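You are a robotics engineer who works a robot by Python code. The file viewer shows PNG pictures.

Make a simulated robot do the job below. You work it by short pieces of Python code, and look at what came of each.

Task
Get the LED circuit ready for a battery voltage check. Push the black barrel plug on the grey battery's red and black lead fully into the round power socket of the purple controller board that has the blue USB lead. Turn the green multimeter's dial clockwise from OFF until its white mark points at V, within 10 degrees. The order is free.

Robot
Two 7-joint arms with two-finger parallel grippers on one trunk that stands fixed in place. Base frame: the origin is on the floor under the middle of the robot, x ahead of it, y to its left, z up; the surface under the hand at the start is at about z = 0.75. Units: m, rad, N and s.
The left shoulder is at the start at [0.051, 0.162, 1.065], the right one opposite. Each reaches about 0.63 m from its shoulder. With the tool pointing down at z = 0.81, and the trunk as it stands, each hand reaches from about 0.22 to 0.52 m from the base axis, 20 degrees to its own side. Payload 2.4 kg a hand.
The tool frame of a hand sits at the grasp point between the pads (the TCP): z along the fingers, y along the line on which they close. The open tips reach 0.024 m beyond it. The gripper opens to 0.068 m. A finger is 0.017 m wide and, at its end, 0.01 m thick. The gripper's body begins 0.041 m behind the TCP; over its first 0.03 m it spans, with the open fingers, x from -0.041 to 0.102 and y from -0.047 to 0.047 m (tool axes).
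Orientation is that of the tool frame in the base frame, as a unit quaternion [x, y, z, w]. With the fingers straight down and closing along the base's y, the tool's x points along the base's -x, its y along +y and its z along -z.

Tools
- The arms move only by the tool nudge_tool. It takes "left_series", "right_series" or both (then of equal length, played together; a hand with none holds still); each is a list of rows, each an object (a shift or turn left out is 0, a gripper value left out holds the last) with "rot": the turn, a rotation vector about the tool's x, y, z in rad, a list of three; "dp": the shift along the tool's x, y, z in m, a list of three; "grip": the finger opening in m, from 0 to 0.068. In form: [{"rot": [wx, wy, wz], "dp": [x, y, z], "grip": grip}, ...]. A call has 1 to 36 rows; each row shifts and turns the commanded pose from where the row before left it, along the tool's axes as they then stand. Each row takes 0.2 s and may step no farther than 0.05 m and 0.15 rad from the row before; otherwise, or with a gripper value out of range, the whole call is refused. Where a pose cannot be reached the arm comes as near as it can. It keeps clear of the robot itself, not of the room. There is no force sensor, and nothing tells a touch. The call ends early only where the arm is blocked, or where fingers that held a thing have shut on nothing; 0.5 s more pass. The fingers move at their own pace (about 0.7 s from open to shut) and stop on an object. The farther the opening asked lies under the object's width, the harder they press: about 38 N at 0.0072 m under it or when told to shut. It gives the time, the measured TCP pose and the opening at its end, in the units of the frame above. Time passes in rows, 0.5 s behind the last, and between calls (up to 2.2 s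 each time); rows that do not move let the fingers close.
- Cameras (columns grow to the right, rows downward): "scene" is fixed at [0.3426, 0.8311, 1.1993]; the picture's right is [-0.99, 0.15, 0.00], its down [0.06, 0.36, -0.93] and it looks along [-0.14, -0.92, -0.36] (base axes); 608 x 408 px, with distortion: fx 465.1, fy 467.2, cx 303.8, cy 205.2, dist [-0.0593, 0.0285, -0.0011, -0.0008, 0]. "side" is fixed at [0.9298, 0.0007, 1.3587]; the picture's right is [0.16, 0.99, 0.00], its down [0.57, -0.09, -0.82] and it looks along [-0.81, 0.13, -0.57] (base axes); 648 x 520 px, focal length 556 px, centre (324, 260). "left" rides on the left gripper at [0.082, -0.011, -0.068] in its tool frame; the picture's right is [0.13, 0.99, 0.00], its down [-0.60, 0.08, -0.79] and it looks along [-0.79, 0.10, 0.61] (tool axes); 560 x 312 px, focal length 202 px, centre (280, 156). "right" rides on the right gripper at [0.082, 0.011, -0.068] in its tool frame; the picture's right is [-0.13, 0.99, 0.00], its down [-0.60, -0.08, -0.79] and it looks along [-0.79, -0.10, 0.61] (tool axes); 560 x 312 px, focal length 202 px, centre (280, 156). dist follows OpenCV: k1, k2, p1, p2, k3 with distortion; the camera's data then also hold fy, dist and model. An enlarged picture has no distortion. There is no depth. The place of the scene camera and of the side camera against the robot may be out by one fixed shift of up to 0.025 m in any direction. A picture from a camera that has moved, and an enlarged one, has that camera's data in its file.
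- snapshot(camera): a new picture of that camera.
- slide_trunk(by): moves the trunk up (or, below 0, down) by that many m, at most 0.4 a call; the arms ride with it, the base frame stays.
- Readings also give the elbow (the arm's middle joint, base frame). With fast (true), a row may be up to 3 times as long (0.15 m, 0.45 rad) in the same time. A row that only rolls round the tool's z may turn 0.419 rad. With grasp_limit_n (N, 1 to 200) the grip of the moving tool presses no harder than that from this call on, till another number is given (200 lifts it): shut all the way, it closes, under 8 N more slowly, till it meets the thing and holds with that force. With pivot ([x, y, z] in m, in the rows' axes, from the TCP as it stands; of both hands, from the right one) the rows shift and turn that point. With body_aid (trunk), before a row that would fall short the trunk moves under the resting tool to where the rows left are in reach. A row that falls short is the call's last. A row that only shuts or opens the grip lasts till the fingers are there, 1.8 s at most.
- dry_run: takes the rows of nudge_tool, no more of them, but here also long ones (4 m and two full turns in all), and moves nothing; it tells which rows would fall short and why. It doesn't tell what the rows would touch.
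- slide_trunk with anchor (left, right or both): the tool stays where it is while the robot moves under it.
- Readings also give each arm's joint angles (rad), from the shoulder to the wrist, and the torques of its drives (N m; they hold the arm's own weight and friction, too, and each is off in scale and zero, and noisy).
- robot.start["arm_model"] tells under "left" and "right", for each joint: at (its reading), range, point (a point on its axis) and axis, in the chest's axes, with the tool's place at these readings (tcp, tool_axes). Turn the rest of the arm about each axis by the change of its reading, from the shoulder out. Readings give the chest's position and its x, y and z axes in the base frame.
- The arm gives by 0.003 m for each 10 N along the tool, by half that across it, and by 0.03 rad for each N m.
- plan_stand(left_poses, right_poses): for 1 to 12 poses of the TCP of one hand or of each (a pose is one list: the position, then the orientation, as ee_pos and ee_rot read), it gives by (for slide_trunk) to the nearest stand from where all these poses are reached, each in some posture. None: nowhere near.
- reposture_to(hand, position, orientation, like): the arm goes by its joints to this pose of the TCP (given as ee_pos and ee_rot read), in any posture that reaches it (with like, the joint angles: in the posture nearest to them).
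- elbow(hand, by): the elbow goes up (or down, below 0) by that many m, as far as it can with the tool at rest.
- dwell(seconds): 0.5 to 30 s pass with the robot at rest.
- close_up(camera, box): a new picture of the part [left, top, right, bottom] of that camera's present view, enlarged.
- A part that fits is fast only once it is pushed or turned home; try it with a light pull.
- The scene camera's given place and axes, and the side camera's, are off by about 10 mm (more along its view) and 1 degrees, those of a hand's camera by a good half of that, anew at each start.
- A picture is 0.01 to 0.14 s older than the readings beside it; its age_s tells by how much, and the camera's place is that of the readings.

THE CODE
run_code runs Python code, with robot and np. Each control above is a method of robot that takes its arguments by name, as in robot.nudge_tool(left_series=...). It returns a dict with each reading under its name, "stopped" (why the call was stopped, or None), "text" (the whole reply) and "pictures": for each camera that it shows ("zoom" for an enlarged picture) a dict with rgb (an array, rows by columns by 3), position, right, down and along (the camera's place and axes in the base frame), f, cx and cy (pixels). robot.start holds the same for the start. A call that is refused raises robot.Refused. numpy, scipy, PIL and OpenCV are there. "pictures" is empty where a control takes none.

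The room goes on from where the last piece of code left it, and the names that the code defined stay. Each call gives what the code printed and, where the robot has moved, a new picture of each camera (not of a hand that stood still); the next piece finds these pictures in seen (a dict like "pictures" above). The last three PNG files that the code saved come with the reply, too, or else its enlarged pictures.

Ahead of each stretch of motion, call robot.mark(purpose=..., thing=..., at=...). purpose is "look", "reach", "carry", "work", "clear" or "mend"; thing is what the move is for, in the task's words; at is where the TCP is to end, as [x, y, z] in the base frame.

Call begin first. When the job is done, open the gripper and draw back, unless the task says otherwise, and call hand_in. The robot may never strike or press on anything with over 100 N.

Request:
begin()

```text
The code runs in /workdir/runs/start0.
time_s: 0.0
left_ee_pos: [0.323, 0.2045, 1.0638]
left_ee_rot: [-0.001, 1.0, 0.0, 0.0]
left_grip_width: 0.0683
left_joint angles: [-0.23, 2.327, 0.677, 1.861, 2.29, -1.532, 0.67]
left_joint torques: [5.51, 3.41, 2.81, -1.99, 0.05, 0.02, 0.0]
left_elbow: [0.1324, 0.3248, 1.2228]
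right_ee_pos: [0.3445, -0.0702, 1.0405]
right_ee_rot: [0.0, 1.0, 0.001, 0.0]
right_grip_width: 0.0679
right_joint angles: [1.979, 0.538, -1.333, 1.756, -1.253, 1.888, -1.843]
right_joint torques: [7.83, -0.32, 4.17, -0.53, 0.02, -0.02, -0.07]
right_elbow: [0.2601, -0.2661, 1.1339]
trunk travel left (down, up): [-0.28, 0.57]
chest position: [0.0366, 0.001, 1.0659]
chest axes: [[0.9913, 0.0003, -0.1315], [-0.0004, 1.0, -0.0008], [0.1315, 0.0008, 0.9913]]
at 0 s; pictures: scene, right, left, side
```

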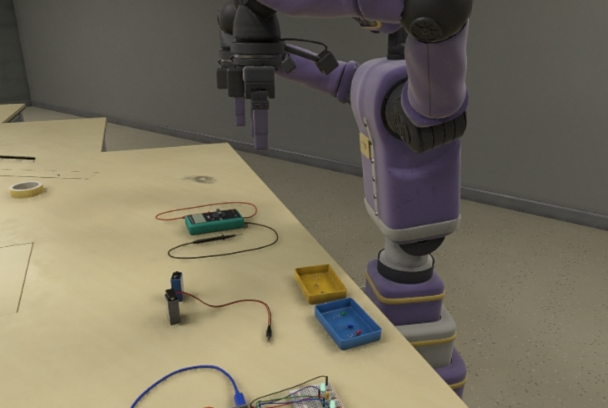

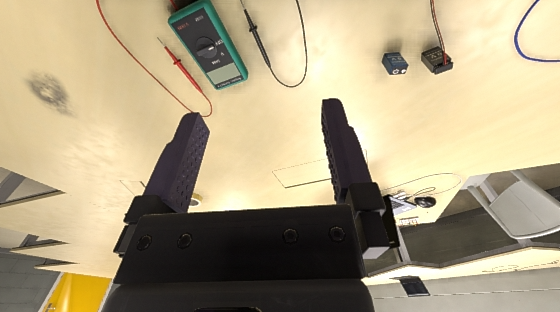

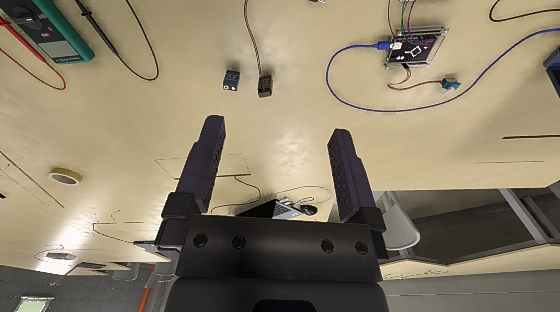

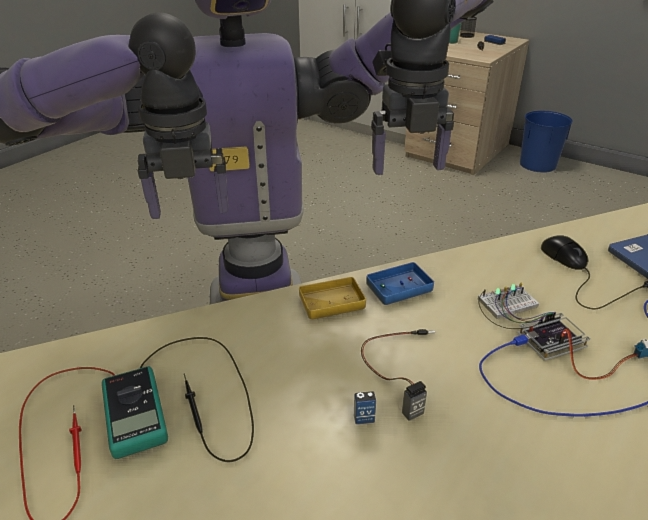

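```python
from PIL import Image
import cv2, json
print(robot.start.keys())
print(robot.start['arm_model'])
for k,p in robot.start['pictures'].items():
    print(k,{a:b for a,b in p.items() if a!='rgb'})
Z={}
def zoom(cam,box,name):
    r=robot.close_up(camera=cam,box=box)
    p=r['pictures']['zoom']; Z[name]=p
    Image.fromarray(p['rgb']).save(name+'.png')
    print(name,p['rgb'].shape,{a:b for a,b in p.items() if a!='rgb'})
    return p
zoom('side',[500,295,608,375],'s_board')
zoom('side',[355,300,463,380],'s_plug')
zoom('side',[80,355,200,465],'s_meter')
```

```text
dict_keys(['stopped', 'text', 'time_s', 'left_ee_pos', 'left_ee_rot', 'left_grip_width', 'left_joint angles', 'left_joint torques', 'left_elbow', 'right_ee_pos', 'right_ee_rot', 'right_grip_width', 'right_joint angles', 'right_joint torques', 'right_elbow', 'trunk travel left (down, up)', 'chest position', 'chest axes', 'pictures', 'arm_model'])
{'left': {'at': [-0.23038, 2.326, 0.67789, 1.86104, 2.28917, -1.53275, 0.67038], 'range': [[-1.15192, 2.96706], [-0.40143, 2.56563], [-2.56563, 2.56563], [0.03491, 2.51327], [-2.86234, 2.86234], [-2.00713, 2.00713], [-3.00197, 3.00197]], 'point': [[0.0147, 0.1003, -0.0001], [0.0147, 0.1614, 0.0], [0.0257, 0.2136, 0.0479], [0.0739, 0.3242, 0.167], [0.1394, 0.2954, 0.1906], [0.2568, 0.2023, 0.2008], [0.2642, 0.2024, 0.1463]], 'axis': [[0.0001, -1.0, -0.0008], [0.9747, 0.0003, -0.2235], [-0.1531, -0.7277, -0.6686], [0.4845, 0.5344, -0.6926], [-0.7814, 0.6203, -0.068], [-0.615, -0.784, -0.0849], [-0.1357, -0.0008, 0.9908]], 'slides': [False, False, False, False, False, False, False], 'tcp': [0.2793, 0.2024, 0.0364], 'tool_axes': [[-0.9908, -0.0006, -0.1357], [-0.0007, 1.0, 0.0007], [0.1357, 0.0008, -0.9908]]}, 'right': {'at': [1.97833, 0.53721, -1.33343, 1.75528, -1.25262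, 1.88914, -1.84324], 'range': [[-1.15192, 2.96706], [-0.40143, 2.56563], [-2.56563, 2.56563], [0.03491, 2.51327], [-2.86234, 2.86234], [-2.00713, 2.00713], [-3.00197, 3.00197]], 'point': [[0.0148, -0.1019, -0.0002], [0.0148, -0.163, -0.0003], [0.0712, -0.1998, 0.0244], [0.2125, -0.2636, 0.0929], [0.2494, -0.2082, 0.1282], [0.2811, -0.0709, 0.18], [0.2885, -0.0709, 0.1255]], 'axis': [[0.0001, -1.0, -0.0008], [0.4009, 0.0007, -0.9161], [0.7871, -0.512, 0.344], [-0.4999, -0.2027, 0.842], [0.2109, 0.9145, 0.3453], [-0.9542, 0.2692, -0.1302], [0.1354, 0.0007, -0.9908]], 'slides': [False, False, False, False, False, False, False], 'tcp': [0.3036, -0.0708, 0.0155], 'tool_axes': [[-0.9908, 0.0001, -0.1354], [0.0, 1.0, 0.0007], [0.1354, 0.0007, -0.9908]]}}
scene {'position': array([0.3426, 0.8311, 1.1993]), 'right': array([-0.9881,  0.1538,  0.    ]), 'down': array([ 0.0558,  0.3582, -0.932 ]), 'along': array([-0.1434, -0.9209, -0.3625]), 'f': 465.1, 'cx': 303.8, 'cy': 205.2, 'fy': 467.2, 'dist': array([-0.0593,  0.0285, -0.0011, -0.0008,  0.    ]), 'model': 'radial', 'age_s': 0.131}
right {'position': array([ 0.2619, -0.058 ,  1.1091]), 'right': array([1.293e-01, 9.916e-01, 6.000e-04]), 'down': array([ 0.6046, -0.0794,  0.7926]), 'along': array([ 0.786 , -0.102 , -0.6098]), 'f': 202.4, 'cx': 280.0, 'cy': 156.0, 'age_s': 0.121}
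left {'position': array([0.2412, 0.1938, 1.1312]), 'right': array([-1.308e-01,  9.914e-01, -6.000e-04]), 'down': array([0.6047, 0.0803, 0.7924]), 'along': array([ 0.7856,  0.1034, -0.61  ]), 'f': 202.4, 'cx': 280.0, 'cy': 156.0, 'age_s': 0.12}
side {'position': array([9.2980e-01, 7.0000e-04, 1.3587e+00]), 'right': array([0.1588, 0.9873, 0.    ]), 'down': array([ 0.567 , -0.0912, -0.8186]), 'along': array([-0.8083,  0.13  , -0.5743]), 'f': 555.7, 'cx': 324.0, 'cy': 260.0, 'age_s': 0.1}
s_board (520, 648, 3) {'position': array([9.2980e-01, 7.0000e-04, 1.3587e+00]), 'right': array([0.1588, 0.9873, 0.    ]), 'down': array([ 0.567 , -0.0912, -0.8186]), 'along': array([-0.8083,  0.13  , -0.5743]), 'f': 3334.4, 'cx': -1056.0, 'cy': -190.0, 'age_s': 0.1}
s_plug (520, 648, 3) {'position': array([9.2980e-01, 7.0000e-04, 1.3587e+00]), 'right': array([0.1588, 0.9873, 0.    ]), 'down': array([ 0.567 , -0.0912, -0.8186]), 'along': array([-0.8083,  0.13  , -0.5743]), 'f': 3334.4, 'cx': -186.0, 'cy': -220.0, 'age_s': 0.1}
s_meter (520, 648, 3) {'position': array([9.2980e-01, 7.0000e-04, 1.3587e+00]), 'right': array([0.1588, 0.9873, 0.    ]), 'down': array([ 0.567 , -0.0912, -0.8186]), 'along': array([-0.8083,  0.13  , -0.5743]), 'f': 2627.1, 'cx': 1193.8, 'cy': -449.1, 'age_s': 0.1}
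at 0 s; pictures: s_board.png, s_plug.png, s_meter.png
```

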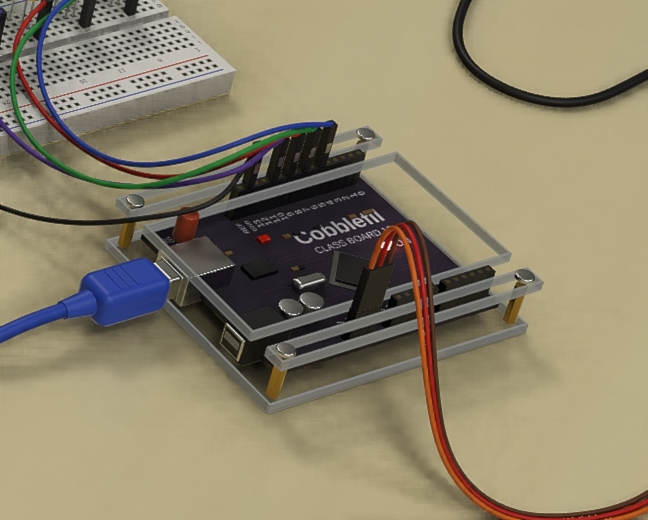

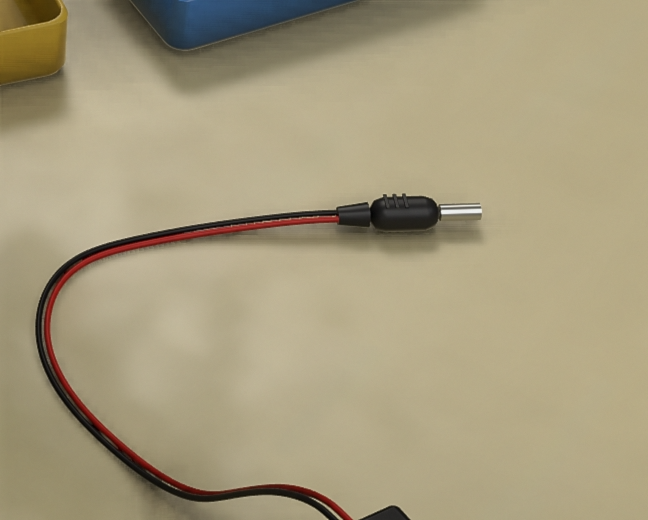

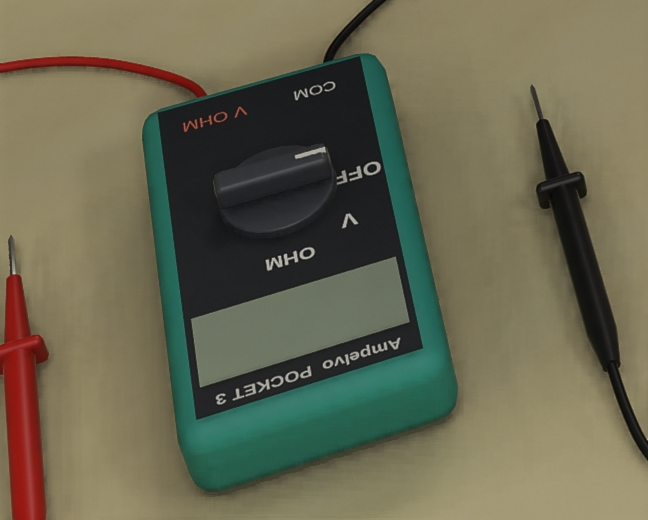

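```python
zoom('scene',[225,290,315,350],'c_plug')
zoom('scene',[175,190,265,250],'c_meter')
zoom('right',[150,0,270,100],'r_meter')
```

```text
c_plug (410, 608, 3) {'position': array([0.3426, 0.8311, 1.1993]), 'right': array([-0.9881,  0.1538,  0.    ]), 'down': array([ 0.0558,  0.3582, -0.932 ]), 'along': array([-0.1434, -0.9209, -0.3625]), 'f': 3117.2, 'cx': 531.9, 'cy': -565.9, 'age_s': 0.131}
c_meter (410, 608, 3) {'position': array([0.3426, 0.8311, 1.1993]), 'right': array([-0.9881,  0.1538,  0.    ]), 'down': array([ 0.0558,  0.3582, -0.932 ]), 'along': array([-0.1434, -0.9209, -0.3625]), 'f': 3120.1, 'cx': 868.0, 'cy': 105.1, 'age_s': 0.131}
r_meter (312, 560, 3) {'position': array([ 0.2619, -0.058 ,  1.1091]), 'right': array([1.293e-01, 9.916e-01, 6.000e-04]), 'down': array([ 0.6046, -0.0794,  0.7926]), 'along': array([ 0.786 , -0.102 , -0.6098]), 'f': 631.4, 'cx': 498.4, 'cy': 486.7, 'age_s': 0.121}
at 0 s; pictures: c_plug.png, c_meter.png, r_meter.png
```

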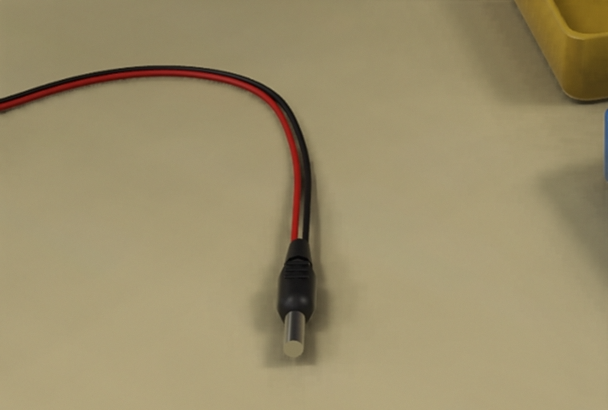

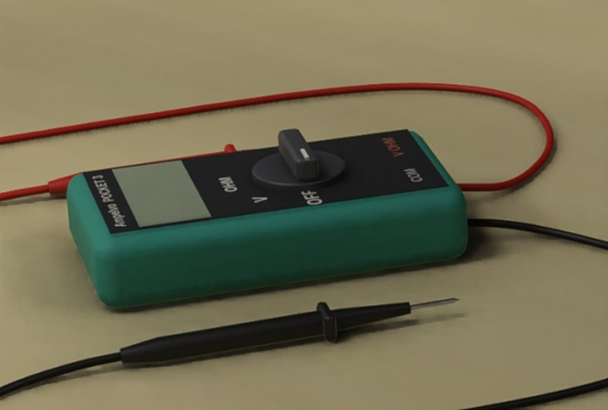

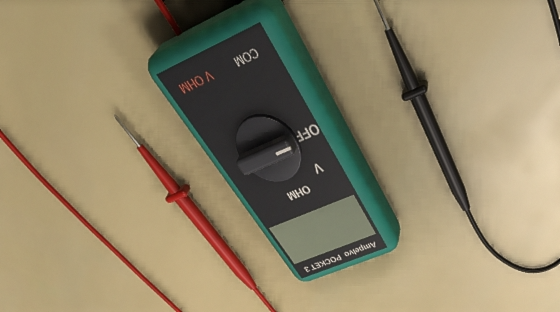

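```python
zoom('left',[360,15,460,85],'l_board')
zoom('left',[200,50,300,110],'l_batt')
zoom('side',[340,360,448,440],'s_batt')
```

```text
l_board (312, 560, 3) {'position': array([0.2412, 0.1938, 1.1312]), 'right': array([-1.308e-01,  9.914e-01, -6.000e-04]), 'down': array([0.6047, 0.0803, 0.7924]), 'along': array([ 0.7856,  0.1034, -0.61  ]), 'f': 902.0, 'cx': -299.4, 'cy': 628.5, 'age_s': 0.12}
l_batt (312, 560, 3) {'position': array([0.2412, 0.1938, 1.1312]), 'right': array([-1.308e-01,  9.914e-01, -6.000e-04]), 'down': array([0.6047, 0.0803, 0.7924]), 'along': array([ 0.7856,  0.1034, -0.61  ]), 'f': 1052.3, 'cx': 436.0, 'cy': 551.2, 'age_s': 0.12}
s_batt (520, 648, 3) {'position': array([9.2980e-01, 7.0000e-04, 1.3587e+00]), 'right': array([0.1588, 0.9873, 0.    ]), 'down': array([ 0.567 , -0.0912, -0.8186]), 'along': array([-0.8083,  0.13  , -0.5743]), 'f': 3334.4, 'cx': -96.0, 'cy': -580.0, 'age_s': 0.1}
at 0 s; pictures: l_board.png, l_batt.png, s_batt.png
```

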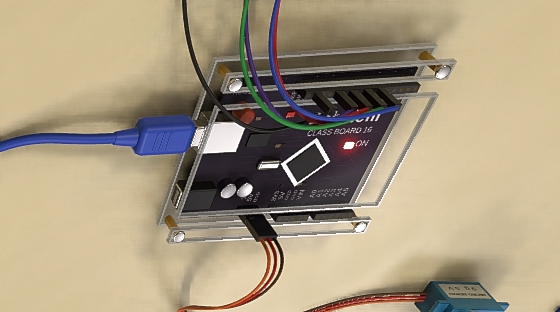

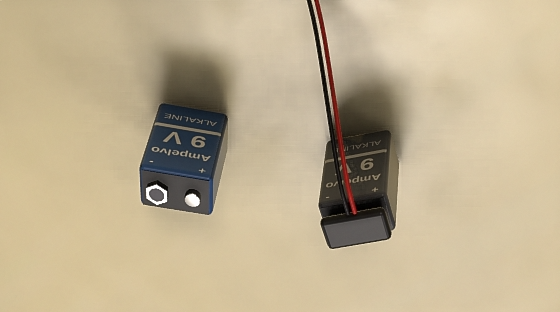

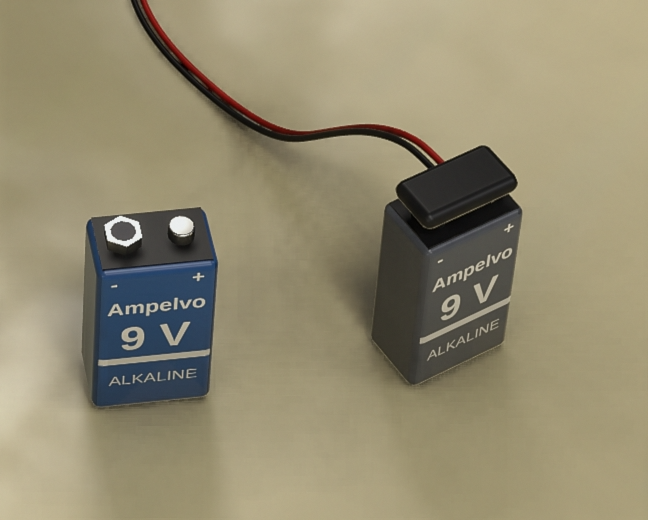

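```python
zoom('right',[370,30,470,90],'r_batt')
zoom('scene',[130,265,220,330],'c_batt')
zoom('scene',[220,348,345,408],'c_board')
```

```text
r_batt (312, 560, 3) {'position': array([ 0.2619, -0.058 ,  1.1091]), 'right': array([1.293e-01, 9.916e-01, 6.000e-04]), 'down': array([ 0.6046, -0.0794,  0.7926]), 'along': array([ 0.786 , -0.102 , -0.6098]), 'f': 1052.3, 'cx': -448.0, 'cy': 655.2, 'age_s': 0.121}
c_batt (410, 608, 3) {'position': array([0.3426, 0.8311, 1.1993]), 'right': array([-0.9881,  0.1538,  0.    ]), 'down': array([ 0.0558,  0.3582, -0.932 ]), 'along': array([-0.1434, -0.9209, -0.3625]), 'f': 2881.3, 'cx': 1108.6, 'cy': -369.9, 'age_s': 0.131}
c_board (410, 608, 3) {'position': array([0.3426, 0.8311, 1.1993]), 'right': array([-0.9881,  0.1538,  0.    ]), 'down': array([ 0.0558,  0.3582, -0.932 ]), 'along': array([-0.1434, -0.9209, -0.3625]), 'f': 2234.2, 'cx': 407.3, 'cy': -615.9, 'age_s': 0.131}
at 0 s; pictures: r_batt.png, c_batt.png, c_board.png
```

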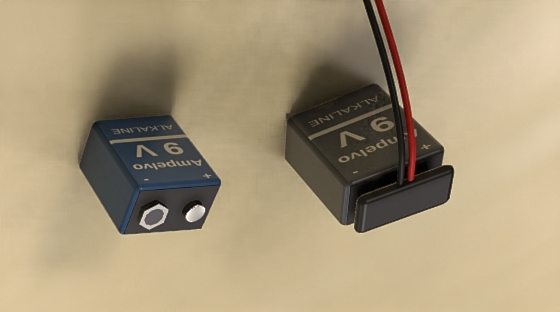

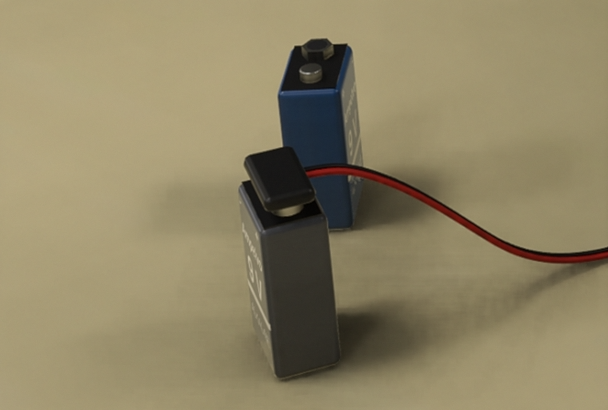

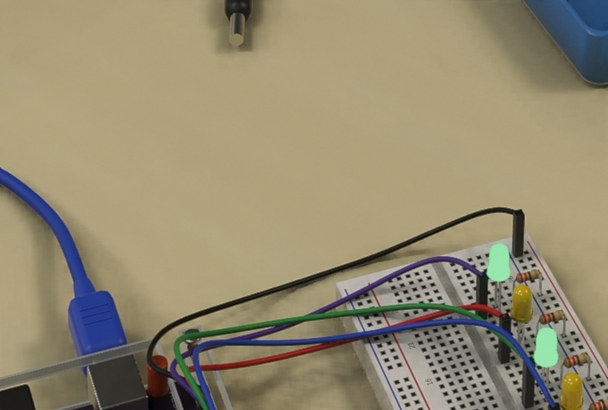

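```python
from scipy.spatial.transform import Rotation as R
from scipy.optimize import least_squares
np.set_printoptions(precision=4,suppress=True)
def ray(p,uv):
    d=p['along']+p['right']*(uv[0]-p['cx'])/p['f']+p['down']*(uv[1]-p['cy'])/p['f']
    return np.array(p['position']),d/np.linalg.norm(d)
def tri(obs):
    A=np.zeros((3,3));b=np.zeros(3);rs=[]
    for n,uv in obs:
        o,d=ray(Z[n] if isinstance(n,str) else n,uv);M=np.eye(3)-np.outer(d,d);A+=M;b+=M@o;rs.append((o,M))
    X=np.linalg.solve(A,b)
    return X,[round(np.linalg.norm(M@(X-o))*1000,1) for o,M in rs]
def onz(p,uv,z):
    o,d=ray(Z[p] if isinstance(p,str) else p,uv);return o+d*(z-o[2])/d[2]
OBS={
'hex':[('s_batt',(123,231)),('l_batt',(156,193)),('r_batt',(153,216)),('c_batt',(317,45))],
'pos':[('s_batt',(181,225)),('l_batt',(192,199)),('r_batt',(195,213)),('c_batt',(310,69))],
'snap':[('s_batt',(457,183)),('l_batt',(357,230)),('r_batt',(405,202)),('c_batt',(280,172))],
'A':[('s_board',(134,201)),('l_board',(235,85))],
'B':[('s_board',(365,133)),('l_board',(442,72))],
'C':[('s_board',(524,275)),('l_board',(361,227))],
'D':[('s_board',(286,348)),('l_board',(179,237))],
'L1':[('s_meter',(192,319)),('r_meter',(270,228)),('c_meter',(181,160))],
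'L2':[('s_meter',(396,257)),('r_meter',(350,194)),('c_meter',(210,218))],
'L3':[('s_meter',(409,321)),('r_meter',(375,235)),('c_meter',(139,226))],
'L4':[('s_meter',(200,387)),('r_meter',(292,264)),('c_meter',(113,169))],
'V':[('s_meter',(349,221)),('r_meter',(319,169)),('c_meter',(260,200))],
'tip':[('s_plug',(482,211)),('c_plug',(293,349))],
}
for k,o in OBS.items(): print(k,*tri(o))
```

```text
hex [0.4589 0.1171 0.8071] [np.float64(6.7), np.float64(11.0), np.float64(13.7), np.float64(9.8)]
pos [0.4595 0.1296 0.8072] [np.float64(6.7), np.float64(10.8), np.float64(13.6), np.float64(9.7)]
snap [0.4612 0.1889 0.8118] [np.float64(7.5), np.float64(9.9), np.float64(13.5), np.float64(10.4)]
A [0.3496 0.398  0.79  ] [np.float64(2.4), np.float64(2.4)]
B [0.3363 0.467  0.7909] [np.float64(3.4), np.float64(3.4)]
C [0.3914 0.4797 0.7897] [np.float64(3.5), np.float64(3.5)]
D [0.4048 0.4103 0.7892] [np.float64(3.0), np.float64(3.0)]
L1 [ 0.4285 -0.1991  0.7862] [np.float64(8.0), np.float64(6.4), np.float64(4.5)]
L2 [ 0.4162 -0.1484  0.7855] [np.float64(9.1), np.float64(8.1), np.float64(3.9)]
L3 [ 0.4395 -0.1424  0.7865] [np.float64(8.8), np.float64(7.6), np.float64(4.5)]
L4 [ 0.4512 -0.1948  0.7861] [np.float64(8.9), np.float64(7.2), np.float64(4.3)]
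V [ 0.4009 -0.1612  0.7857] [np.float64(8.0), np.float64(7.1), np.float64(4.7)]
tip [0.3117 0.2748 0.7673] [np.float64(5.1), np.float64(5.1)]
at 0 s; pictures: none, as the robot has not moved
```

```python
zoom('side',[355,90,475,186],'s_lf')
zoom('side',[120,135,240,231],'s_rf')
zoom('scene',[190,75,310,155],'c_f')
```

```text
s_lf (520, 648, 3) {'position': array([0.9298, 0.0007, 1.3587]), 'right': array([0.1588, 0.9873, 0.    ]), 'down': array([ 0.567 , -0.0912, -0.8186]), 'along': array([-0.8083,  0.13  , -0.5743]), 'f': 3000.9, 'cx': -167.4, 'cy': 918.8, 'age_s': 0.1}
s_rf (520, 648, 3) {'position': array([0.9298, 0.0007, 1.3587]), 'right': array([0.1588, 0.9873, 0.    ]), 'down': array([ 0.567 , -0.0912, -0.8186]), 'along': array([-0.8083,  0.13  , -0.5743]), 'f': 3000.9, 'cx': 1101.6, 'cy': 675.8, 'age_s': 0.1}
c_f (410, 608, 3) {'position': array([0.3426, 0.8311, 1.1993]), 'right': array([-0.9881,  0.1538,  0.    ]), 'down': array([ 0.0558,  0.3582, -0.932 ]), 'along': array([-0.1434, -0.9209, -0.3625]), 'f': 2342.2, 'cx': 576.4, 'cy': 659.0, 'age_s': 0.131}
at 0 s; pictures: s_lf.png, s_rf.png, c_f.png
```

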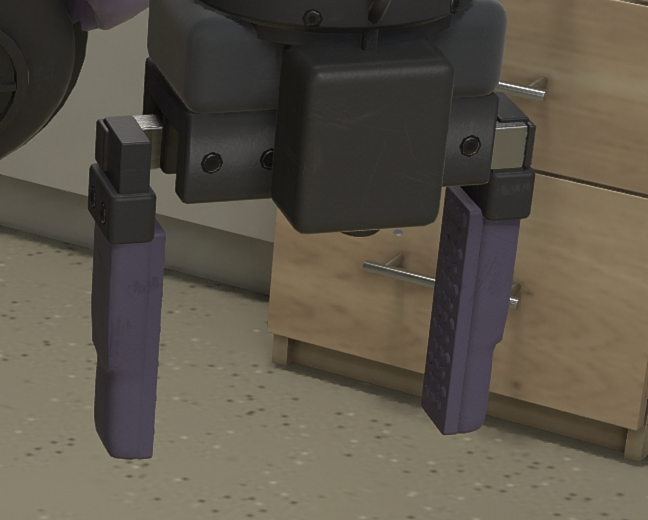

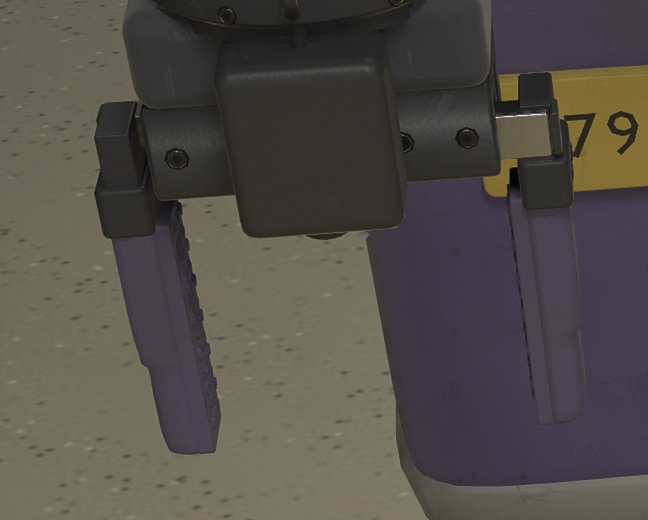

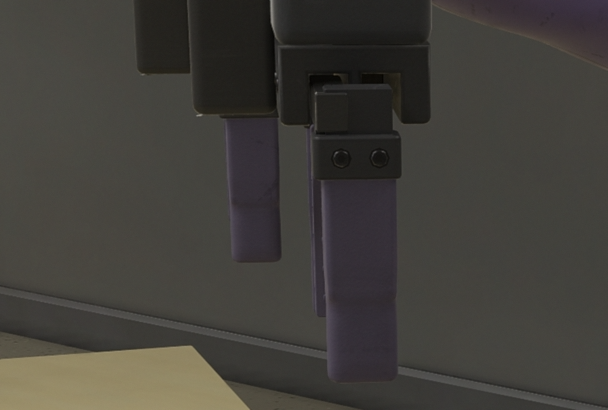

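```python
zoom('left',[160,100,400,234],'l_f')
zoom('right',[130,85,400,235],'r_f')
```

```text
l_f (312, 560, 3) {'position': array([0.2412, 0.1938, 1.1312]), 'right': array([-0.1308,  0.9914, -0.0006]), 'down': array([0.6047, 0.0803, 0.7924]), 'along': array([ 0.7856,  0.1034, -0.61  ]), 'f': 471.2, 'cx': 280.0, 'cy': 130.4, 'age_s': 0.12}
r_f (312, 560, 3) {'position': array([ 0.2619, -0.058 ,  1.1091]), 'right': array([0.1293, 0.9916, 0.0006]), 'down': array([ 0.6046, -0.0794,  0.7926]), 'along': array([ 0.786 , -0.102 , -0.6098]), 'f': 419.7, 'cx': 311.1, 'cy': 147.7, 'age_s': 0.121}
at 0 s; pictures: l_f.png, r_f.png
```

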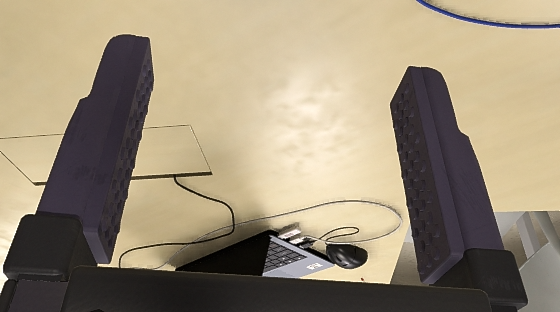

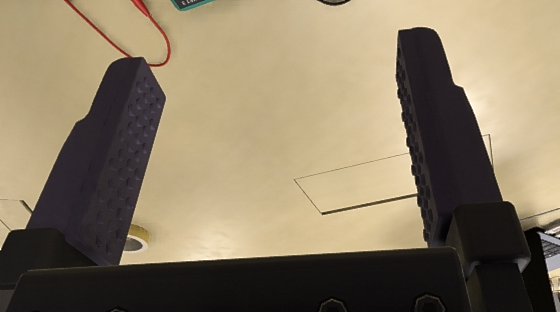

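```python
CAM={'s':'side','c':'scene','l':'left','r':'right'}
S0=robot.start
def pose(r,h): return np.array(r[h+'_ee_pos']),R.from_quat(r[h+'_ee_rot'])
PL0=pose(S0,'left');PR0=pose(S0,'right')
COR={k:np.zeros(6) for k in 'sclr'}
def camgeo(n,cor=None):
    p=Z[n];c=(cor or COR)[n[0]]
    M=np.stack([p['right'],p['down'],p['along']],1)
    return p['position']+M@c[:3],M@R.from_rotvec(c[3:]).as_matrix(),p
def proj(n,X,cor=None):
    o,M,p=camgeo(n,cor);v=(np.asarray(X)-o)@M
    return np.stack([p['cx']+p['f']*v[...,0]/v[...,2],p['cy']+p['f']*v[...,1]/v[...,2]],-1)
def cray(n,uv):
    o,M,p=camgeo(n);d=M@np.array([(uv[0]-p['cx'])/p['f'],(uv[1]-p['cy'])/p['f'],1]);return o,d/np.linalg.norm(d)
def ctri(obs):
    A=np.zeros((3,3));b=np.zeros(3);rs=[]
    for n,uv in obs:
        o,d=cray(n,uv);M=np.eye(3)-np.outer(d,d);A+=M;b+=M@o;rs.append((o,M))
    X=np.linalg.solve(A,b)
    return X,[float(round(np.linalg.norm(M@(X-o))*1000,2)) for o,M in rs]
def cz(n,uv,z):
    o,d=cray(n,uv);return o+d*(z-o[2])/d[2]
# finger corner observations: (picture, uv, pose, sx, sy, half opening, extra y, sigma_m)
FOB=[('s_lf',(153,457),PL0,-1,-1,.034,0,.0005),('s_lf',(444,434),PL0,-1,1,.034,0,.0005),('s_lf',(422,405),PL0,1,1,.034,0,.0005),
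('s_rf',(215,452),PR0,-1,-1,.034,0,.0005),('s_rf',(220,415),PR0,1,-1,.034,0,.0007),('s_rf',(540,423),PR0,-1,1,.034,0,.0005),
('l_f',(149,38),PL0,1,-1,.034,0,.0003),('l_f',(154,80),PL0,-1,-1,.034,0,.0006),('l_f',(409,66),PL0,1,1,.034,0,.0003),('l_f',(390,103),PL0,-1,1,.034,0,.0005),
('r_f',(143,58),PR0,1,-1,.034,0,.0003),('r_f',(166,97),PR0,-1,-1,.034,0,.0005),('r_f',(399,30),PR0,1,1,.034,0,.0003),('r_f',(396,76),PR0,-1,1,.034,0,.0008),
('c_f',(363,381),PL0,0,1,.034,.007,.001),('c_f',(256,262),PR0,0,1,.034,.007,.001)]
FLAT=[['A','B','C','D'],['L1','L2','L3','L4'],['hex','pos']]
PTS={}
def BA(verbose=True):
    global COR,PTS,FG
    keys=list(OBS)
    x0=np.concatenate([COR[k] for k in 'sclr']+[np.zeros(3)]+[ctri(OBS[k])[0] for k in keys])
    def unpack(x):
        return {k:x[6*i:6*i+6] for i,k in enumerate('sclr')},x[24:27],{k:x[27+3*i:30+3*i] for i,k in enumerate(keys)}
    def e(n,uv,X,cor,sig):
        o,M,p=camgeo(n,cor);v=(X-o)@M
        r=np.array([p['cx']+p['f']*v[0]/v[2]-uv[0],p['cy']+p['f']*v[1]/v[2]-uv[1]])
        return r/np.hypot(1.0,sig*p['f']/v[2])
    def res(x):
        cor,fg,P=unpack(x);out=[]
        for k in 'sc': out+=[cor[k][:3]/.018,cor[k][3:]/.015]
        for k in 'lr': out+=[cor[k][:3]/.005,cor[k][3:]/.009]
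        out.append(fg/.0007)
        for k in keys:
            for n,uv in OBS[k]: out.append(e(n,uv,P[k],cor,.0005 if n[0] in 'lr' else .0001))
        for n,uv,(p,r),sx,sy,h,ey,sig in FOB:
            X=p+r.apply([sx*(.0085+fg[0]),sy*(h+ey+fg[1]),.024+fg[2]])
            out.append(e(n,uv,X,cor,sig))
        for g in FLAT:
            z=np.array([P[k][2] for k in g]);out.append((z-z.mean())/.0002)
        return np.concatenate(out)
    s=least_squares(res,x0,loss='soft_l1',f_scale=2,x_scale=.001)
    COR,FG,PTS=unpack(s.x)
    sd=np.sqrt(np.diag(np.linalg.inv(s.jac.T@s.jac)))
    if verbose:
        print('cost',s.cost,len(s.fun),len(s.x),'FG',FG)
        for i,k in enumerate('sclr'): print(k,COR[k],sd[6*i:6*i+6])
        for i,k in enumerate(keys): print(k,PTS[k],sd[27+3*i:30+3*i],ctri(OBS[k])[1])
BA()
```

```text
cost 18.042247658116633 143 66 FG [-0.0005  0.0009 -0.    ]
s [-0.0005  0.0135 -0.0048  0.0015 -0.0038  0.0057] [0.003  0.0036 0.0013 0.0052 0.0042 0.0017]
c [-0.0157  0.0118 -0.0177  0.0019  0.0034 -0.0089] [0.0024 0.0023 0.0027 0.0028 0.0031 0.0046]
l [ 0.0009 -0.0062 -0.0105 -0.001  -0.0031 -0.0104] [0.0005 0.0009 0.0011 0.0048 0.0033 0.0036]
r [0.0082 0.0009 0.0036 0.0031 0.0093 0.0014] [0.0005 0.0009 0.0008 0.0053 0.0028 0.0029]
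hex [0.4665 0.1187 0.796 ] [0.0011 0.0006 0.0012] [0.12, 0.12, 0.06, 0.16]
pos [0.4671 0.1315 0.796 ] [0.0011 0.0006 0.0012] [0.25, 0.0, 0.01, 0.25]
snap [0.4685 0.192  0.8002] [0.0011 0.0006 0.0012] [0.27, 0.31, 0.13, 0.32]
A [0.3443 0.4047 0.7669] [0.0017 0.0013 0.0017] [0.15, 0.15]
B [0.3295 0.4771 0.767 ] [0.0019 0.0016 0.0017] [0.11, 0.11]
C [0.3873 0.4891 0.7669] [0.0018 0.0016 0.0017] [0.11, 0.11]
D [0.4019 0.417  0.767 ] [0.0016 0.0013 0.0017] [0.11, 0.11]
L1 [ 0.4406 -0.1992  0.7754] [0.0014 0.0009 0.0015] [0.41, 0.52, 0.3]
L2 [ 0.4281 -0.1466  0.7753] [0.0014 0.0007 0.0015] [0.69, 0.8, 0.55]
L3 [ 0.4514 -0.1411  0.7755] [0.0013 0.0007 0.0015] [0.11, 0.19, 0.2]
L4 [ 0.4638 -0.194   0.7754] [0.0014 0.0008 0.0015] [0.41, 0.38, 0.06]
V [ 0.4122 -0.1608  0.7747] [0.0014 0.0008 0.0015] [0.43, 0.51, 0.35]
tip [0.3214 0.2725 0.7522] [0.0014 0.0008 0.0013] [0.02, 0.02]
at 0 s; pictures: none, as the robot has not moved
```

```python
def ortho(n,c,ex,ey,half,res=.0001,grid=.005):
    w=int(2*half[0]/res);h=int(2*half[1]/res)
    a=(np.arange(w)+.5)*res-half[0];b=half[1]-(np.arange(h)+.5)*res
    X=np.array(c)+a[None,:,None]*np.array(ex)+b[:,None,None]*np.array(ey)
    uv=(proj(n,X)-.5).astype(np.float32)
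    im=cv2.remap(Z[n]['rgb'],uv[...,0],uv[...,1],cv2.INTER_CUBIC)
    return im
def gam(im,g=.6): return (255*(im/255.)**g).astype(np.uint8)
def crop(n,box,s=4,g=.6,step=10,pts=None):
    im=gam(Z[n]['rgb'],g)[box[1]:box[3],box[0]:box[2]]
    im=cv2.resize(im,None,fx=s,fy=s,interpolation=cv2.INTER_CUBIC)
    for u in range(-(-box[0]//step)*step,box[2],step):
        x=int((u-box[0])*s);cv2.line(im,(x,0),(x,6),(255,255,0),1)
        if u%(2*step)==0: cv2.putText(im,str(u),(x-12,18),0,.38,(255,255,0),1)
    for v in range(-(-box[1]//step)*step,box[3],step):
        y=int((v-box[1])*s);cv2.line(im,(0,y),(6,y),(255,255,0),1)
        if v%(2*step)==0: cv2.putText(im,str(v),(8,y+4),0,.38,(255,255,0),1)
    for u in range(-(-box[0]//step)*step,box[2],step):
        for v in range(-(-box[1]//step)*step,box[3],step):
            im[int((v-box[1])*s),int((u-box[0])*s)]=(255,255,0)
    if pts is not None:
        for q in pts: cv2.circle(im,(int((q[0]-box[0])*s),int((q[1]-box[1])*s)),1,(0,255,0),-1)
    return im
def save(im,n): Image.fromarray(im).save(n+'.png')
c=[.398,-.184,.7754]
ims=[gam(ortho(n,c,[0,-1,0],[1,0,0],(.04,.04),res=.000125)) for n in ('s_meter','r_meter')]
save(np.hstack(ims),'o1')
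save(crop('s_board',(140,230,320,400),5),'o2')
save(crop('s_plug',(320,170,500,260),5),'o3')
print(ctri([('s_meter',(296,157)),('r_meter',(276,153)),('c_meter',(302,149))]))
print(ctri([('s_meter',(326,150)),('r_meter',(292,149)),('c_meter',(310,160))]))
print(ctri([('s_board',(231,343)),('l_board',(178,194))]))
for uv in [(95,406),(210,396),(414,385),(503,346)]: print(cz('s_batt',uv,.7475))
```

```text
(array([ 0.3972, -0.1744,  0.7872]), [0.2, 0.3, 0.21])
(array([ 0.3954, -0.1661,  0.7867]), [0.49, 0.98, 1.03])
(array([0.389 , 0.4115, 0.7575]), [0.3, 0.3])
[0.4729 0.1125 0.7475]
[0.4745 0.1382 0.7475]
[0.479  0.1838 0.7475]
[0.4718 0.2066 0.7475]
at 0 s; pictures: o1.png, o2.png, o3.png
```

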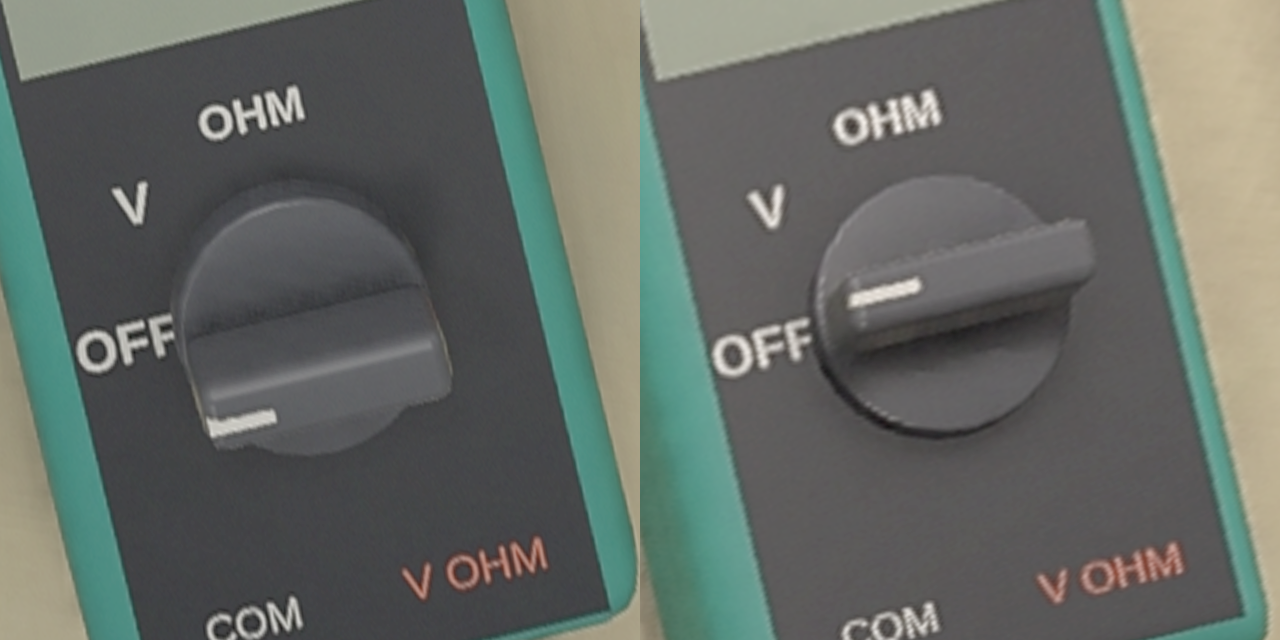

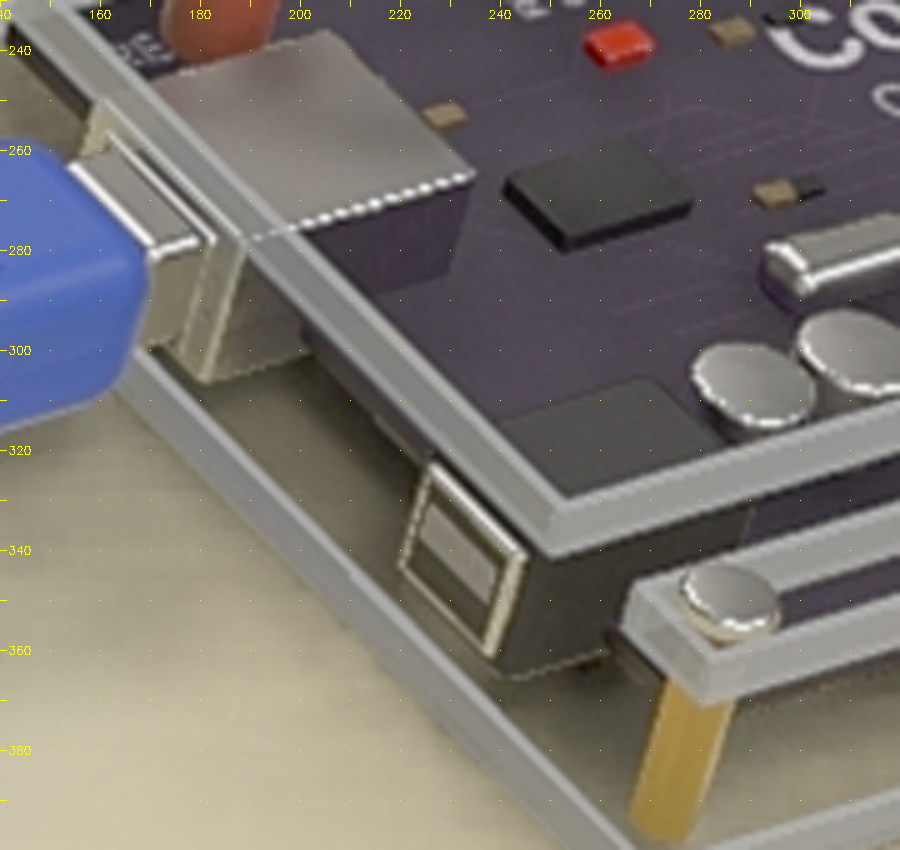

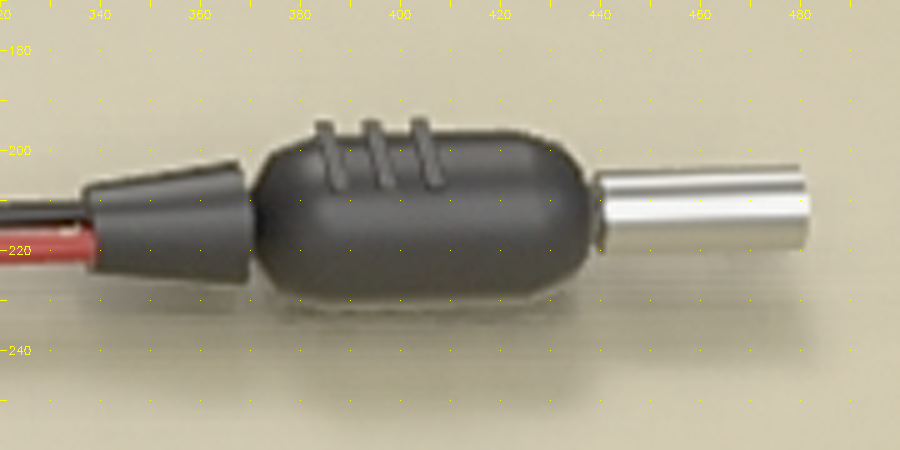

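```python
R0=R.from_quat([0,1,0,0])
def ori(deg,pitch=0): return R.from_euler('z',deg,degrees=True)*R0*R.from_euler('y',pitch,degrees=True)
LAST=S0
def rows_from(p,r,poses):
    rows=[]
    for q in poses:
        row={'dp':r.inv().apply(np.array(q[0])-p).tolist(),'rot':(r.inv()*q[1]).as_rotvec().tolist()}
        if len(q)>2 and q[2] is not None: row['grip']=float(q[2])
        rows.append(row);p,r=np.array(q[0]),q[1]
    return rows
def path(p0,r0,p1,r1,n,ctrl=(),grip=None,rot_end=1.0,grip_at=0):
    from math import comb
    P=[np.array(p0)]+[np.array(c) for c in ctrl]+[np.array(p1)];m=len(P)-1
    w=(r0.inv()*r1).as_rotvec();out=[]
    for i in range(1,n+1):
        t=i/n;s=t*t*(3-2*t);tr=min(1,t/rot_end);sr=tr*tr*(3-2*tr)
        out.append((sum(comb(m,k)*s**k*(1-s)**(m-k)*P[k] for k in range(m+1)),r0*R.from_rotvec(w*sr),grip if i-1==grip_at else None))
    return out
def state(r,h):
    p,q=pose(r,h);M=q.as_matrix()
    print(h,'t',r['time_s'],'p',p,'head %.2f'%np.degrees(np.arctan2(-M[1,0],-M[0,0])),'z',M[:,2],'grip',r[h+'_grip_width'],'stopped',r['stopped'])
    print('  q',r[h+'_joint angles'],'tau',r[h+'_joint torques'],'elbow',r[h+'_elbow'],'chest',r['chest position'])
for uv in [(482,211),(440,212.3),(405,212.8),(370,214),(338,215.7)]: print(cz('s_plug',uv,.7522))
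for uv in [(293,349),(296,292),(299,246)]: print(cz('c_plug',uv,.7522))
DC=np.array([.3991,-.1818,0])
ps=path(*PR0,DC+[0,0,.85],ori(-77.2),14,ctrl=[DC+[0,0,.93]],grip=.03,grip_at=6)
ps2=ps+[(DC+[0,0,.8035],ori(-77.2)),(DC+[0,0,.8035],ori(-122.2)),(DC+[0,0,.92],ori(-122.2))]
print(robot.dry_run(right_series=rows_from(*PR0,ps2))['text'])
pl=[([.319,.251,.83],ori(82)),([.319,.251,.773],ori(82)),([.35,.28,.81],ori(90)),([.397,.37,.778],ori(101.6)),([.391,.401,.778],ori(101.6)),([.391,.401,.9],ori(101.6))]
print(robot.dry_run(left_series=rows_from(*PL0,pl))['text'])
```

```text
[0.3214 0.2725 0.7522]
[0.3201 0.2614 0.7522]
[0.3187 0.2523 0.7522]
[0.3176 0.243  0.7522]
[0.3169 0.2345 0.7522]
[0.3214 0.2725 0.7522]
[0.319  0.252  0.7522]
[0.3168 0.2346 0.7522]
every row is in reach
left hand would fall short: row 5 (row 5: joint 1, 5 at its end (1 is at the shoulder); short by 0.022 m and 0.0 rad; another posture of the arm reaches the last pose; with body_aid the robot looks for a place from which the rows are in reach)
at 0 s; pictures: scene, side
```

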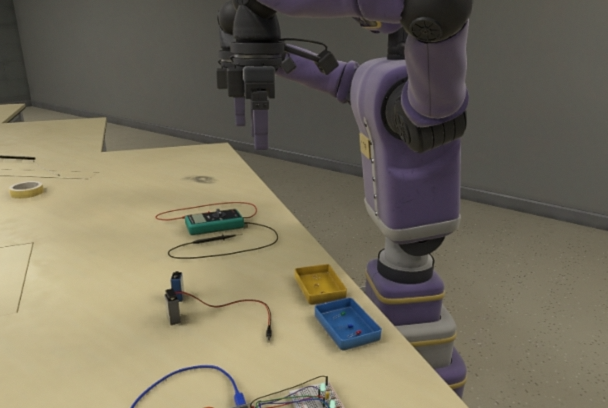

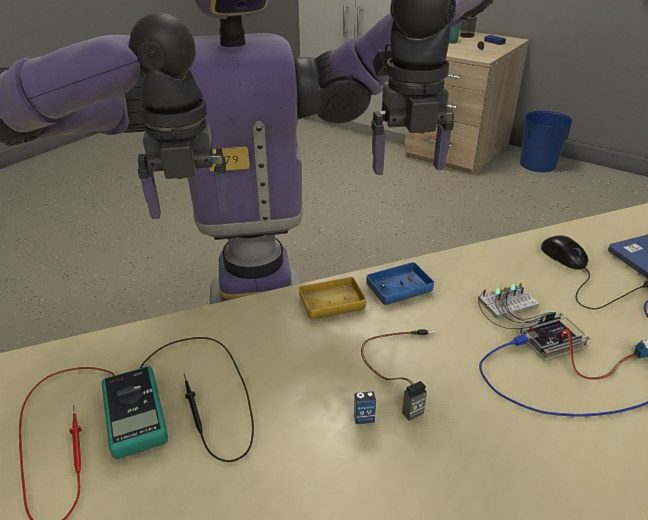

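```python
def fk(h,q,rd=None,dz=0):
    rd=rd or LAST;m=S0['arm_model'][h]
    Rm=np.eye(3);t=np.zeros(3);pts=[];axs=[]
    for i in range(7):
        a=np.array(m['axis'][i]);a=a/np.linalg.norm(a);p=np.array(m['point'][i])
        pts.append(Rm@p+t);axs.append(Rm@a)
        Ri=R.from_rotvec(a*(q[i]-m['at'][i])).as_matrix()
        t=t+Rm@(p-Ri@p);Rm=Rm@Ri
    C=np.array(rd['chest axes']).T;c=np.array(rd['chest position'])+[0,0,dz]
    return C@(Rm@np.array(m['tcp'])+t)+c,R.from_matrix(C@Rm@np.array(m['tool_axes']).T),np.array(pts)@C.T+c,np.array(axs)@C.T
print(fk('left',S0['left_joint angles'])[0],fk('left',S0['left_joint angles'])[1].as_quat())
rng_=np.array(S0['arm_model']['left']['range'])
def ik(h,p,r,q0,dz=0,w=1e-3):
    def f(q):
        a,b,_,_=fk(h,q,dz=dz);return np.concatenate([a-p,.2*(b*r.inv()).as_rotvec(),w*(q-q0)])
    s=least_squares(f,np.clip(q0,rng_[:,0]+1e-3,rng_[:,1]-1e-3),bounds=(rng_[:,0],rng_[:,1]))
    return s.x,np.linalg.norm(s.fun[:6])
rs=np.random.RandomState(0)
for name,(p,r) in (('pre',([.319,.251,.85],ori(82))),('pick',pl[1]),('ins',pl[4])):
    sols=[]
    for i in range(40):
        q,e=ik('left',np.array(p),r,rs.uniform(rng_[:,0],rng_[:,1]))
        if e<5e-4: sols.append(q)
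    print(name)
    for q in sorted(sols,key=lambda q:q[0]): print('  ',q.round(2),'margin %.2f'%min((q-rng_[:,0]).min(),(rng_[:,1]-q).min()),fk('left',q)[2][3])
print(robot.plan_stand(left_poses=[list(p)+list(r.as_quat()) for p,r in pl])['text'])
```

```text
[0.3182 0.2034 1.0651] [-0.0005  1.      0.      0.002 ]
pre
   [-1.15  1.9   1.02  2.04  1.53 -1.28  2.21] margin 0.00 [0.1502 0.3811 1.0793]
   [-0.58  2.57  0.    2.04  2.16 -0.53  1.95] margin 0.00 [0.201  0.2927 1.1997]
   [-0.58  2.57  0.    2.04  2.16 -0.53  1.95] margin 0.00 [0.2009 0.2927 1.1997]
   [ 0.54  0.91 -0.28  2.04 -2.05  2.01 -1.12] margin 0.00 [0.1355 0.3462 0.9335]
   [ 0.54  0.91 -0.28  2.04 -2.05  2.01 -1.12] margin 0.00 [0.1355 0.3462 0.9335]
   [ 0.54  0.91 -0.28  2.04 -2.05  2.01 -1.12] margin 0.00 [0.1356 0.3462 0.9336]
   [ 0.54  0.91 -0.28  2.04  1.09 -2.01  2.02] margin 0.00 [0.1356 0.3462 0.9336]
   [ 0.54  0.91 -0.28  2.04  1.09 -2.01  2.02] margin 0.00 [0.1357 0.3462 0.9336]
   [ 0.54  0.91 -0.28  2.04  1.09 -2.01  2.02] margin 0.00 [0.1357 0.3462 0.9336]
   [ 0.54  0.91 -0.29  2.04  1.1  -2.    2.03] margin 0.01 [0.1356 0.3472 0.935 ]
   [ 0.85  1.18 -0.76  2.04 -1.83  1.7  -0.99] margin 0.31 [0.1365 0.3766 0.995 ]
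   [ 1.06  1.24 -1.03  2.04  1.37 -1.6   2.17] margin 0.41 [0.1388 0.3813 1.0159]
   [ 1.15  1.25 -1.14  2.04  1.38 -1.56  2.18] margin 0.45 [0.1397 0.3823 1.0229]
   [ 1.25  1.27 -1.26  2.04 -1.74  1.53 -0.96] margin 0.48 [0.1406 0.3832 1.0301]
   [ 1.3   1.27 -1.32  2.04 -1.73  1.51 -0.95] margin 0.48 [0.1411 0.3835 1.0334]
   [ 1.34  1.27 -1.36  2.04 -1.72  1.5  -0.95] margin 0.48 [0.1414 0.3836 1.0357]
   [ 1.47  1.28 -1.51  2.04  1.44 -1.46  2.2 ] margin 0.48 [0.1429 0.3839 1.0439]
   [ 1.53  1.28 -1.59  2.04 -1.69  1.44 -0.94] margin 0.48 [0.1435 0.384  1.0481]
   [ 1.59  1.28 -1.65  2.04  1.46 -1.42  2.2 ] margin 0.47 [0.1443 0.3839 1.0518]
   [ 1.65  1.28 -1.72  2.04 -1.67  1.4  -0.94] margin 0.48 [0.1449 0.3838 1.0555]
pick
   [-1.15  2.12  0.63  1.91  1.48 -0.87  2.28] margin 0.00 [0.1885 0.359  1.083 ]
   [-1.04  2.22  0.45  1.91  1.55 -0.74  2.29] margin 0.11 [0.2013 0.3466 1.1016]
   [-0.95  2.39  0.23  1.91  1.69 -0.54  2.27] margin 0.17 [0.2214 0.3206 1.1262]
   [-0.95  2.41  0.21  1.91  1.71 -0.53  2.27] margin 0.15 [0.2231 0.318  1.128 ]
   [-0.92  2.57  0.07  1.91  1.9  -0.36  2.17] margin 0.00 [0.2386 0.2912 1.1424]
   [ 0.3   0.54 -0.04  1.91  0.6  -2.01  1.66] margin 0.00 [0.1118 0.2839 0.8652]
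   [ 0.3   0.54 -0.04  1.91  0.6  -2.01  1.66] margin 0.00 [0.1118 0.2839 0.8652]
   [ 0.3   0.54 -0.04  1.91  0.6  -2.01  1.66] margin 0.00 [0.1118 0.2839 0.8652]
   [ 0.3   0.54 -0.04  1.91  0.6  -2.01  1.66] margin 0.00 [0.1118 0.2839 0.8652]
   [ 0.3   0.54 -0.04  1.91  0.6  -2.01  1.66] margin 0.00 [0.1118 0.2839 0.8652]
   [ 0.3   0.54 -0.04  1.91  0.6  -2.01  1.66] margin 0.00 [0.1118 0.2839 0.8652]
   [ 0.32  0.69 -0.17  1.91 -2.39  1.91 -1.35] margin 0.10 [0.1117 0.3104 0.8841]
   [ 0.54  1.03 -0.63  1.91 -2.09  1.59 -1.1 ] margin 0.41 [0.1248 0.3593 0.9467]
   [ 0.56  1.04 -0.66  1.91  1.07 -1.58  2.05] margin 0.43 [0.1259 0.3607 0.95  ]
   [ 0.59 -0.33  0.71  1.91  2.54  2.01 -2.58] margin 0.00 [0.1721 0.101  0.8651]
   [ 0.82  1.15 -1.02  1.91  1.17 -1.42  2.13] margin 0.58 [0.1371 0.3715 0.9815]
   [ 0.96  1.18 -1.21  1.91 -1.93  1.36 -0.99] margin 0.60 [0.1421 0.374  0.9944]
   [ 1.03  1.19 -1.29  1.91  1.22 -1.33  2.16] margin 0.60 [0.1444 0.3747 0.9995]
   [ 1.5   1.19 -1.86  1.91  1.33 -1.15  2.22] margin 0.60 [0.1606 0.3746 1.0341]
   [ 1.5   1.18 -1.86  1.91  1.33 -1.15  2.22] margin 0.60 [0.1607 0.3746 1.0343]
   [ 1.86 -0.4   2.33  1.91 -1.48 -0.87 -0.05] margin 0.00 [0.2786 0.0865 1.083 ]
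   [ 1.97  1.04 -2.49  1.91  1.47 -0.88  2.28] margin 0.07 [0.1871 0.3601 1.0809]
   [ 2.02  1.   -2.57  1.91  1.5  -0.84  2.28] margin 0.00 [0.1918 0.356  1.0881]
   [ 2.02 -0.22  2.57  1.91 -1.64 -0.61 -0.06] margin 0.00 [0.2824 0.1252 1.1186]
ins
   [ 0.8   0.63  0.06  0.96  0.45 -1.74  1.38] margin 0.27 [0.1906 0.3055 0.9299]
   [ 0.8   0.62  0.08  0.96  0.42 -1.75  1.37] margin 0.26 [0.1917 0.3034 0.9288]
   [ 0.92  0.92 -0.65  0.96  1.07 -1.52  1.61] margin 0.49 [0.1776 0.3435 0.9684]
   [ 0.93  0.33  0.67  0.96  2.86  1.77 -2.12] margin 0.00 [0.2239 0.2552 0.9245]
   [ 0.93  0.33  0.67  0.96  2.86  1.77 -2.12] margin 0.00 [0.2241 0.255  0.9246]
   [ 0.94  0.94 -0.7   0.96  1.11 -1.5   1.62] margin 0.51 [0.1775 0.3452 0.9716]
   [ 1.01  0.98 -0.87  0.96 -1.93  1.44 -1.49] margin 0.56 [0.1777 0.3496 0.9812]
   [ 1.03  0.23  0.92  0.96 -0.57 -1.71  0.89] margin 0.30 [0.2398 0.2382 0.9352]
   [ 1.08  0.2   1.02  0.96 -0.69 -1.67  0.84] margin 0.33 [0.2459 0.2324 0.9413]
   [ 1.08  0.2   1.03  0.96 -0.7  -1.67  0.83] margin 0.34 [0.2465 0.232  0.9419]
   [ 1.08  1.01 -1.04  0.96  1.31 -1.39  1.67] margin 0.62 [0.1789 0.3524 0.99  ]
   [ 1.15  0.17  1.17  0.96 -0.86 -1.61  0.77] margin 0.40 [0.2545 0.2256 0.952 ]
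   [ 1.2   1.03 -1.28  0.96 -1.7   1.32 -1.46] margin 0.69 [0.1811 0.3553 1.0023]
   [ 1.24  1.04 -1.34  0.96  1.48 -1.3   1.68] margin 0.71 [0.1822 0.3555 1.0053]
   [ 1.24  1.04 -1.34  0.96  1.48 -1.3   1.68] margin 0.71 [0.1822 0.3556 1.0055]
   [ 1.25  0.13  1.37  0.96 -1.07 -1.52  0.71] margin 0.49 [0.2643 0.2199 0.9683]
   [ 1.54  1.03 -1.91  0.96  1.79 -1.13  1.67] margin 0.65 [0.1922 0.3547 1.0322]
   [ 1.62  0.19  2.07  0.96  1.34  1.13 -2.49] margin 0.49 [0.2799 0.2299 1.0331]
   [ 1.69  0.99 -2.22  0.96  1.98 -1.04  1.64] margin 0.34 [0.2003 0.3503 1.0465]
   [ 1.82  0.37  2.57  0.96 -2.43 -0.88  0.83] margin 0.00 [0.2696 0.2628 1.069 ]
   [ 1.82  0.9  -2.57  0.96 -0.89  0.93 -1.58] margin 0.00 [0.2121 0.3412 1.0619]
   [ 1.82  0.9  -2.57  0.96 -0.89  0.93 -1.58] margin 0.00 [0.212  0.3412 1.0619]
   [ 1.82  0.37  2.57  0.96  0.71  0.88 -2.31] margin 0.00 [0.2697 0.2628 1.0692]
by: -0.1
at 0 s; pictures: scene, side
```

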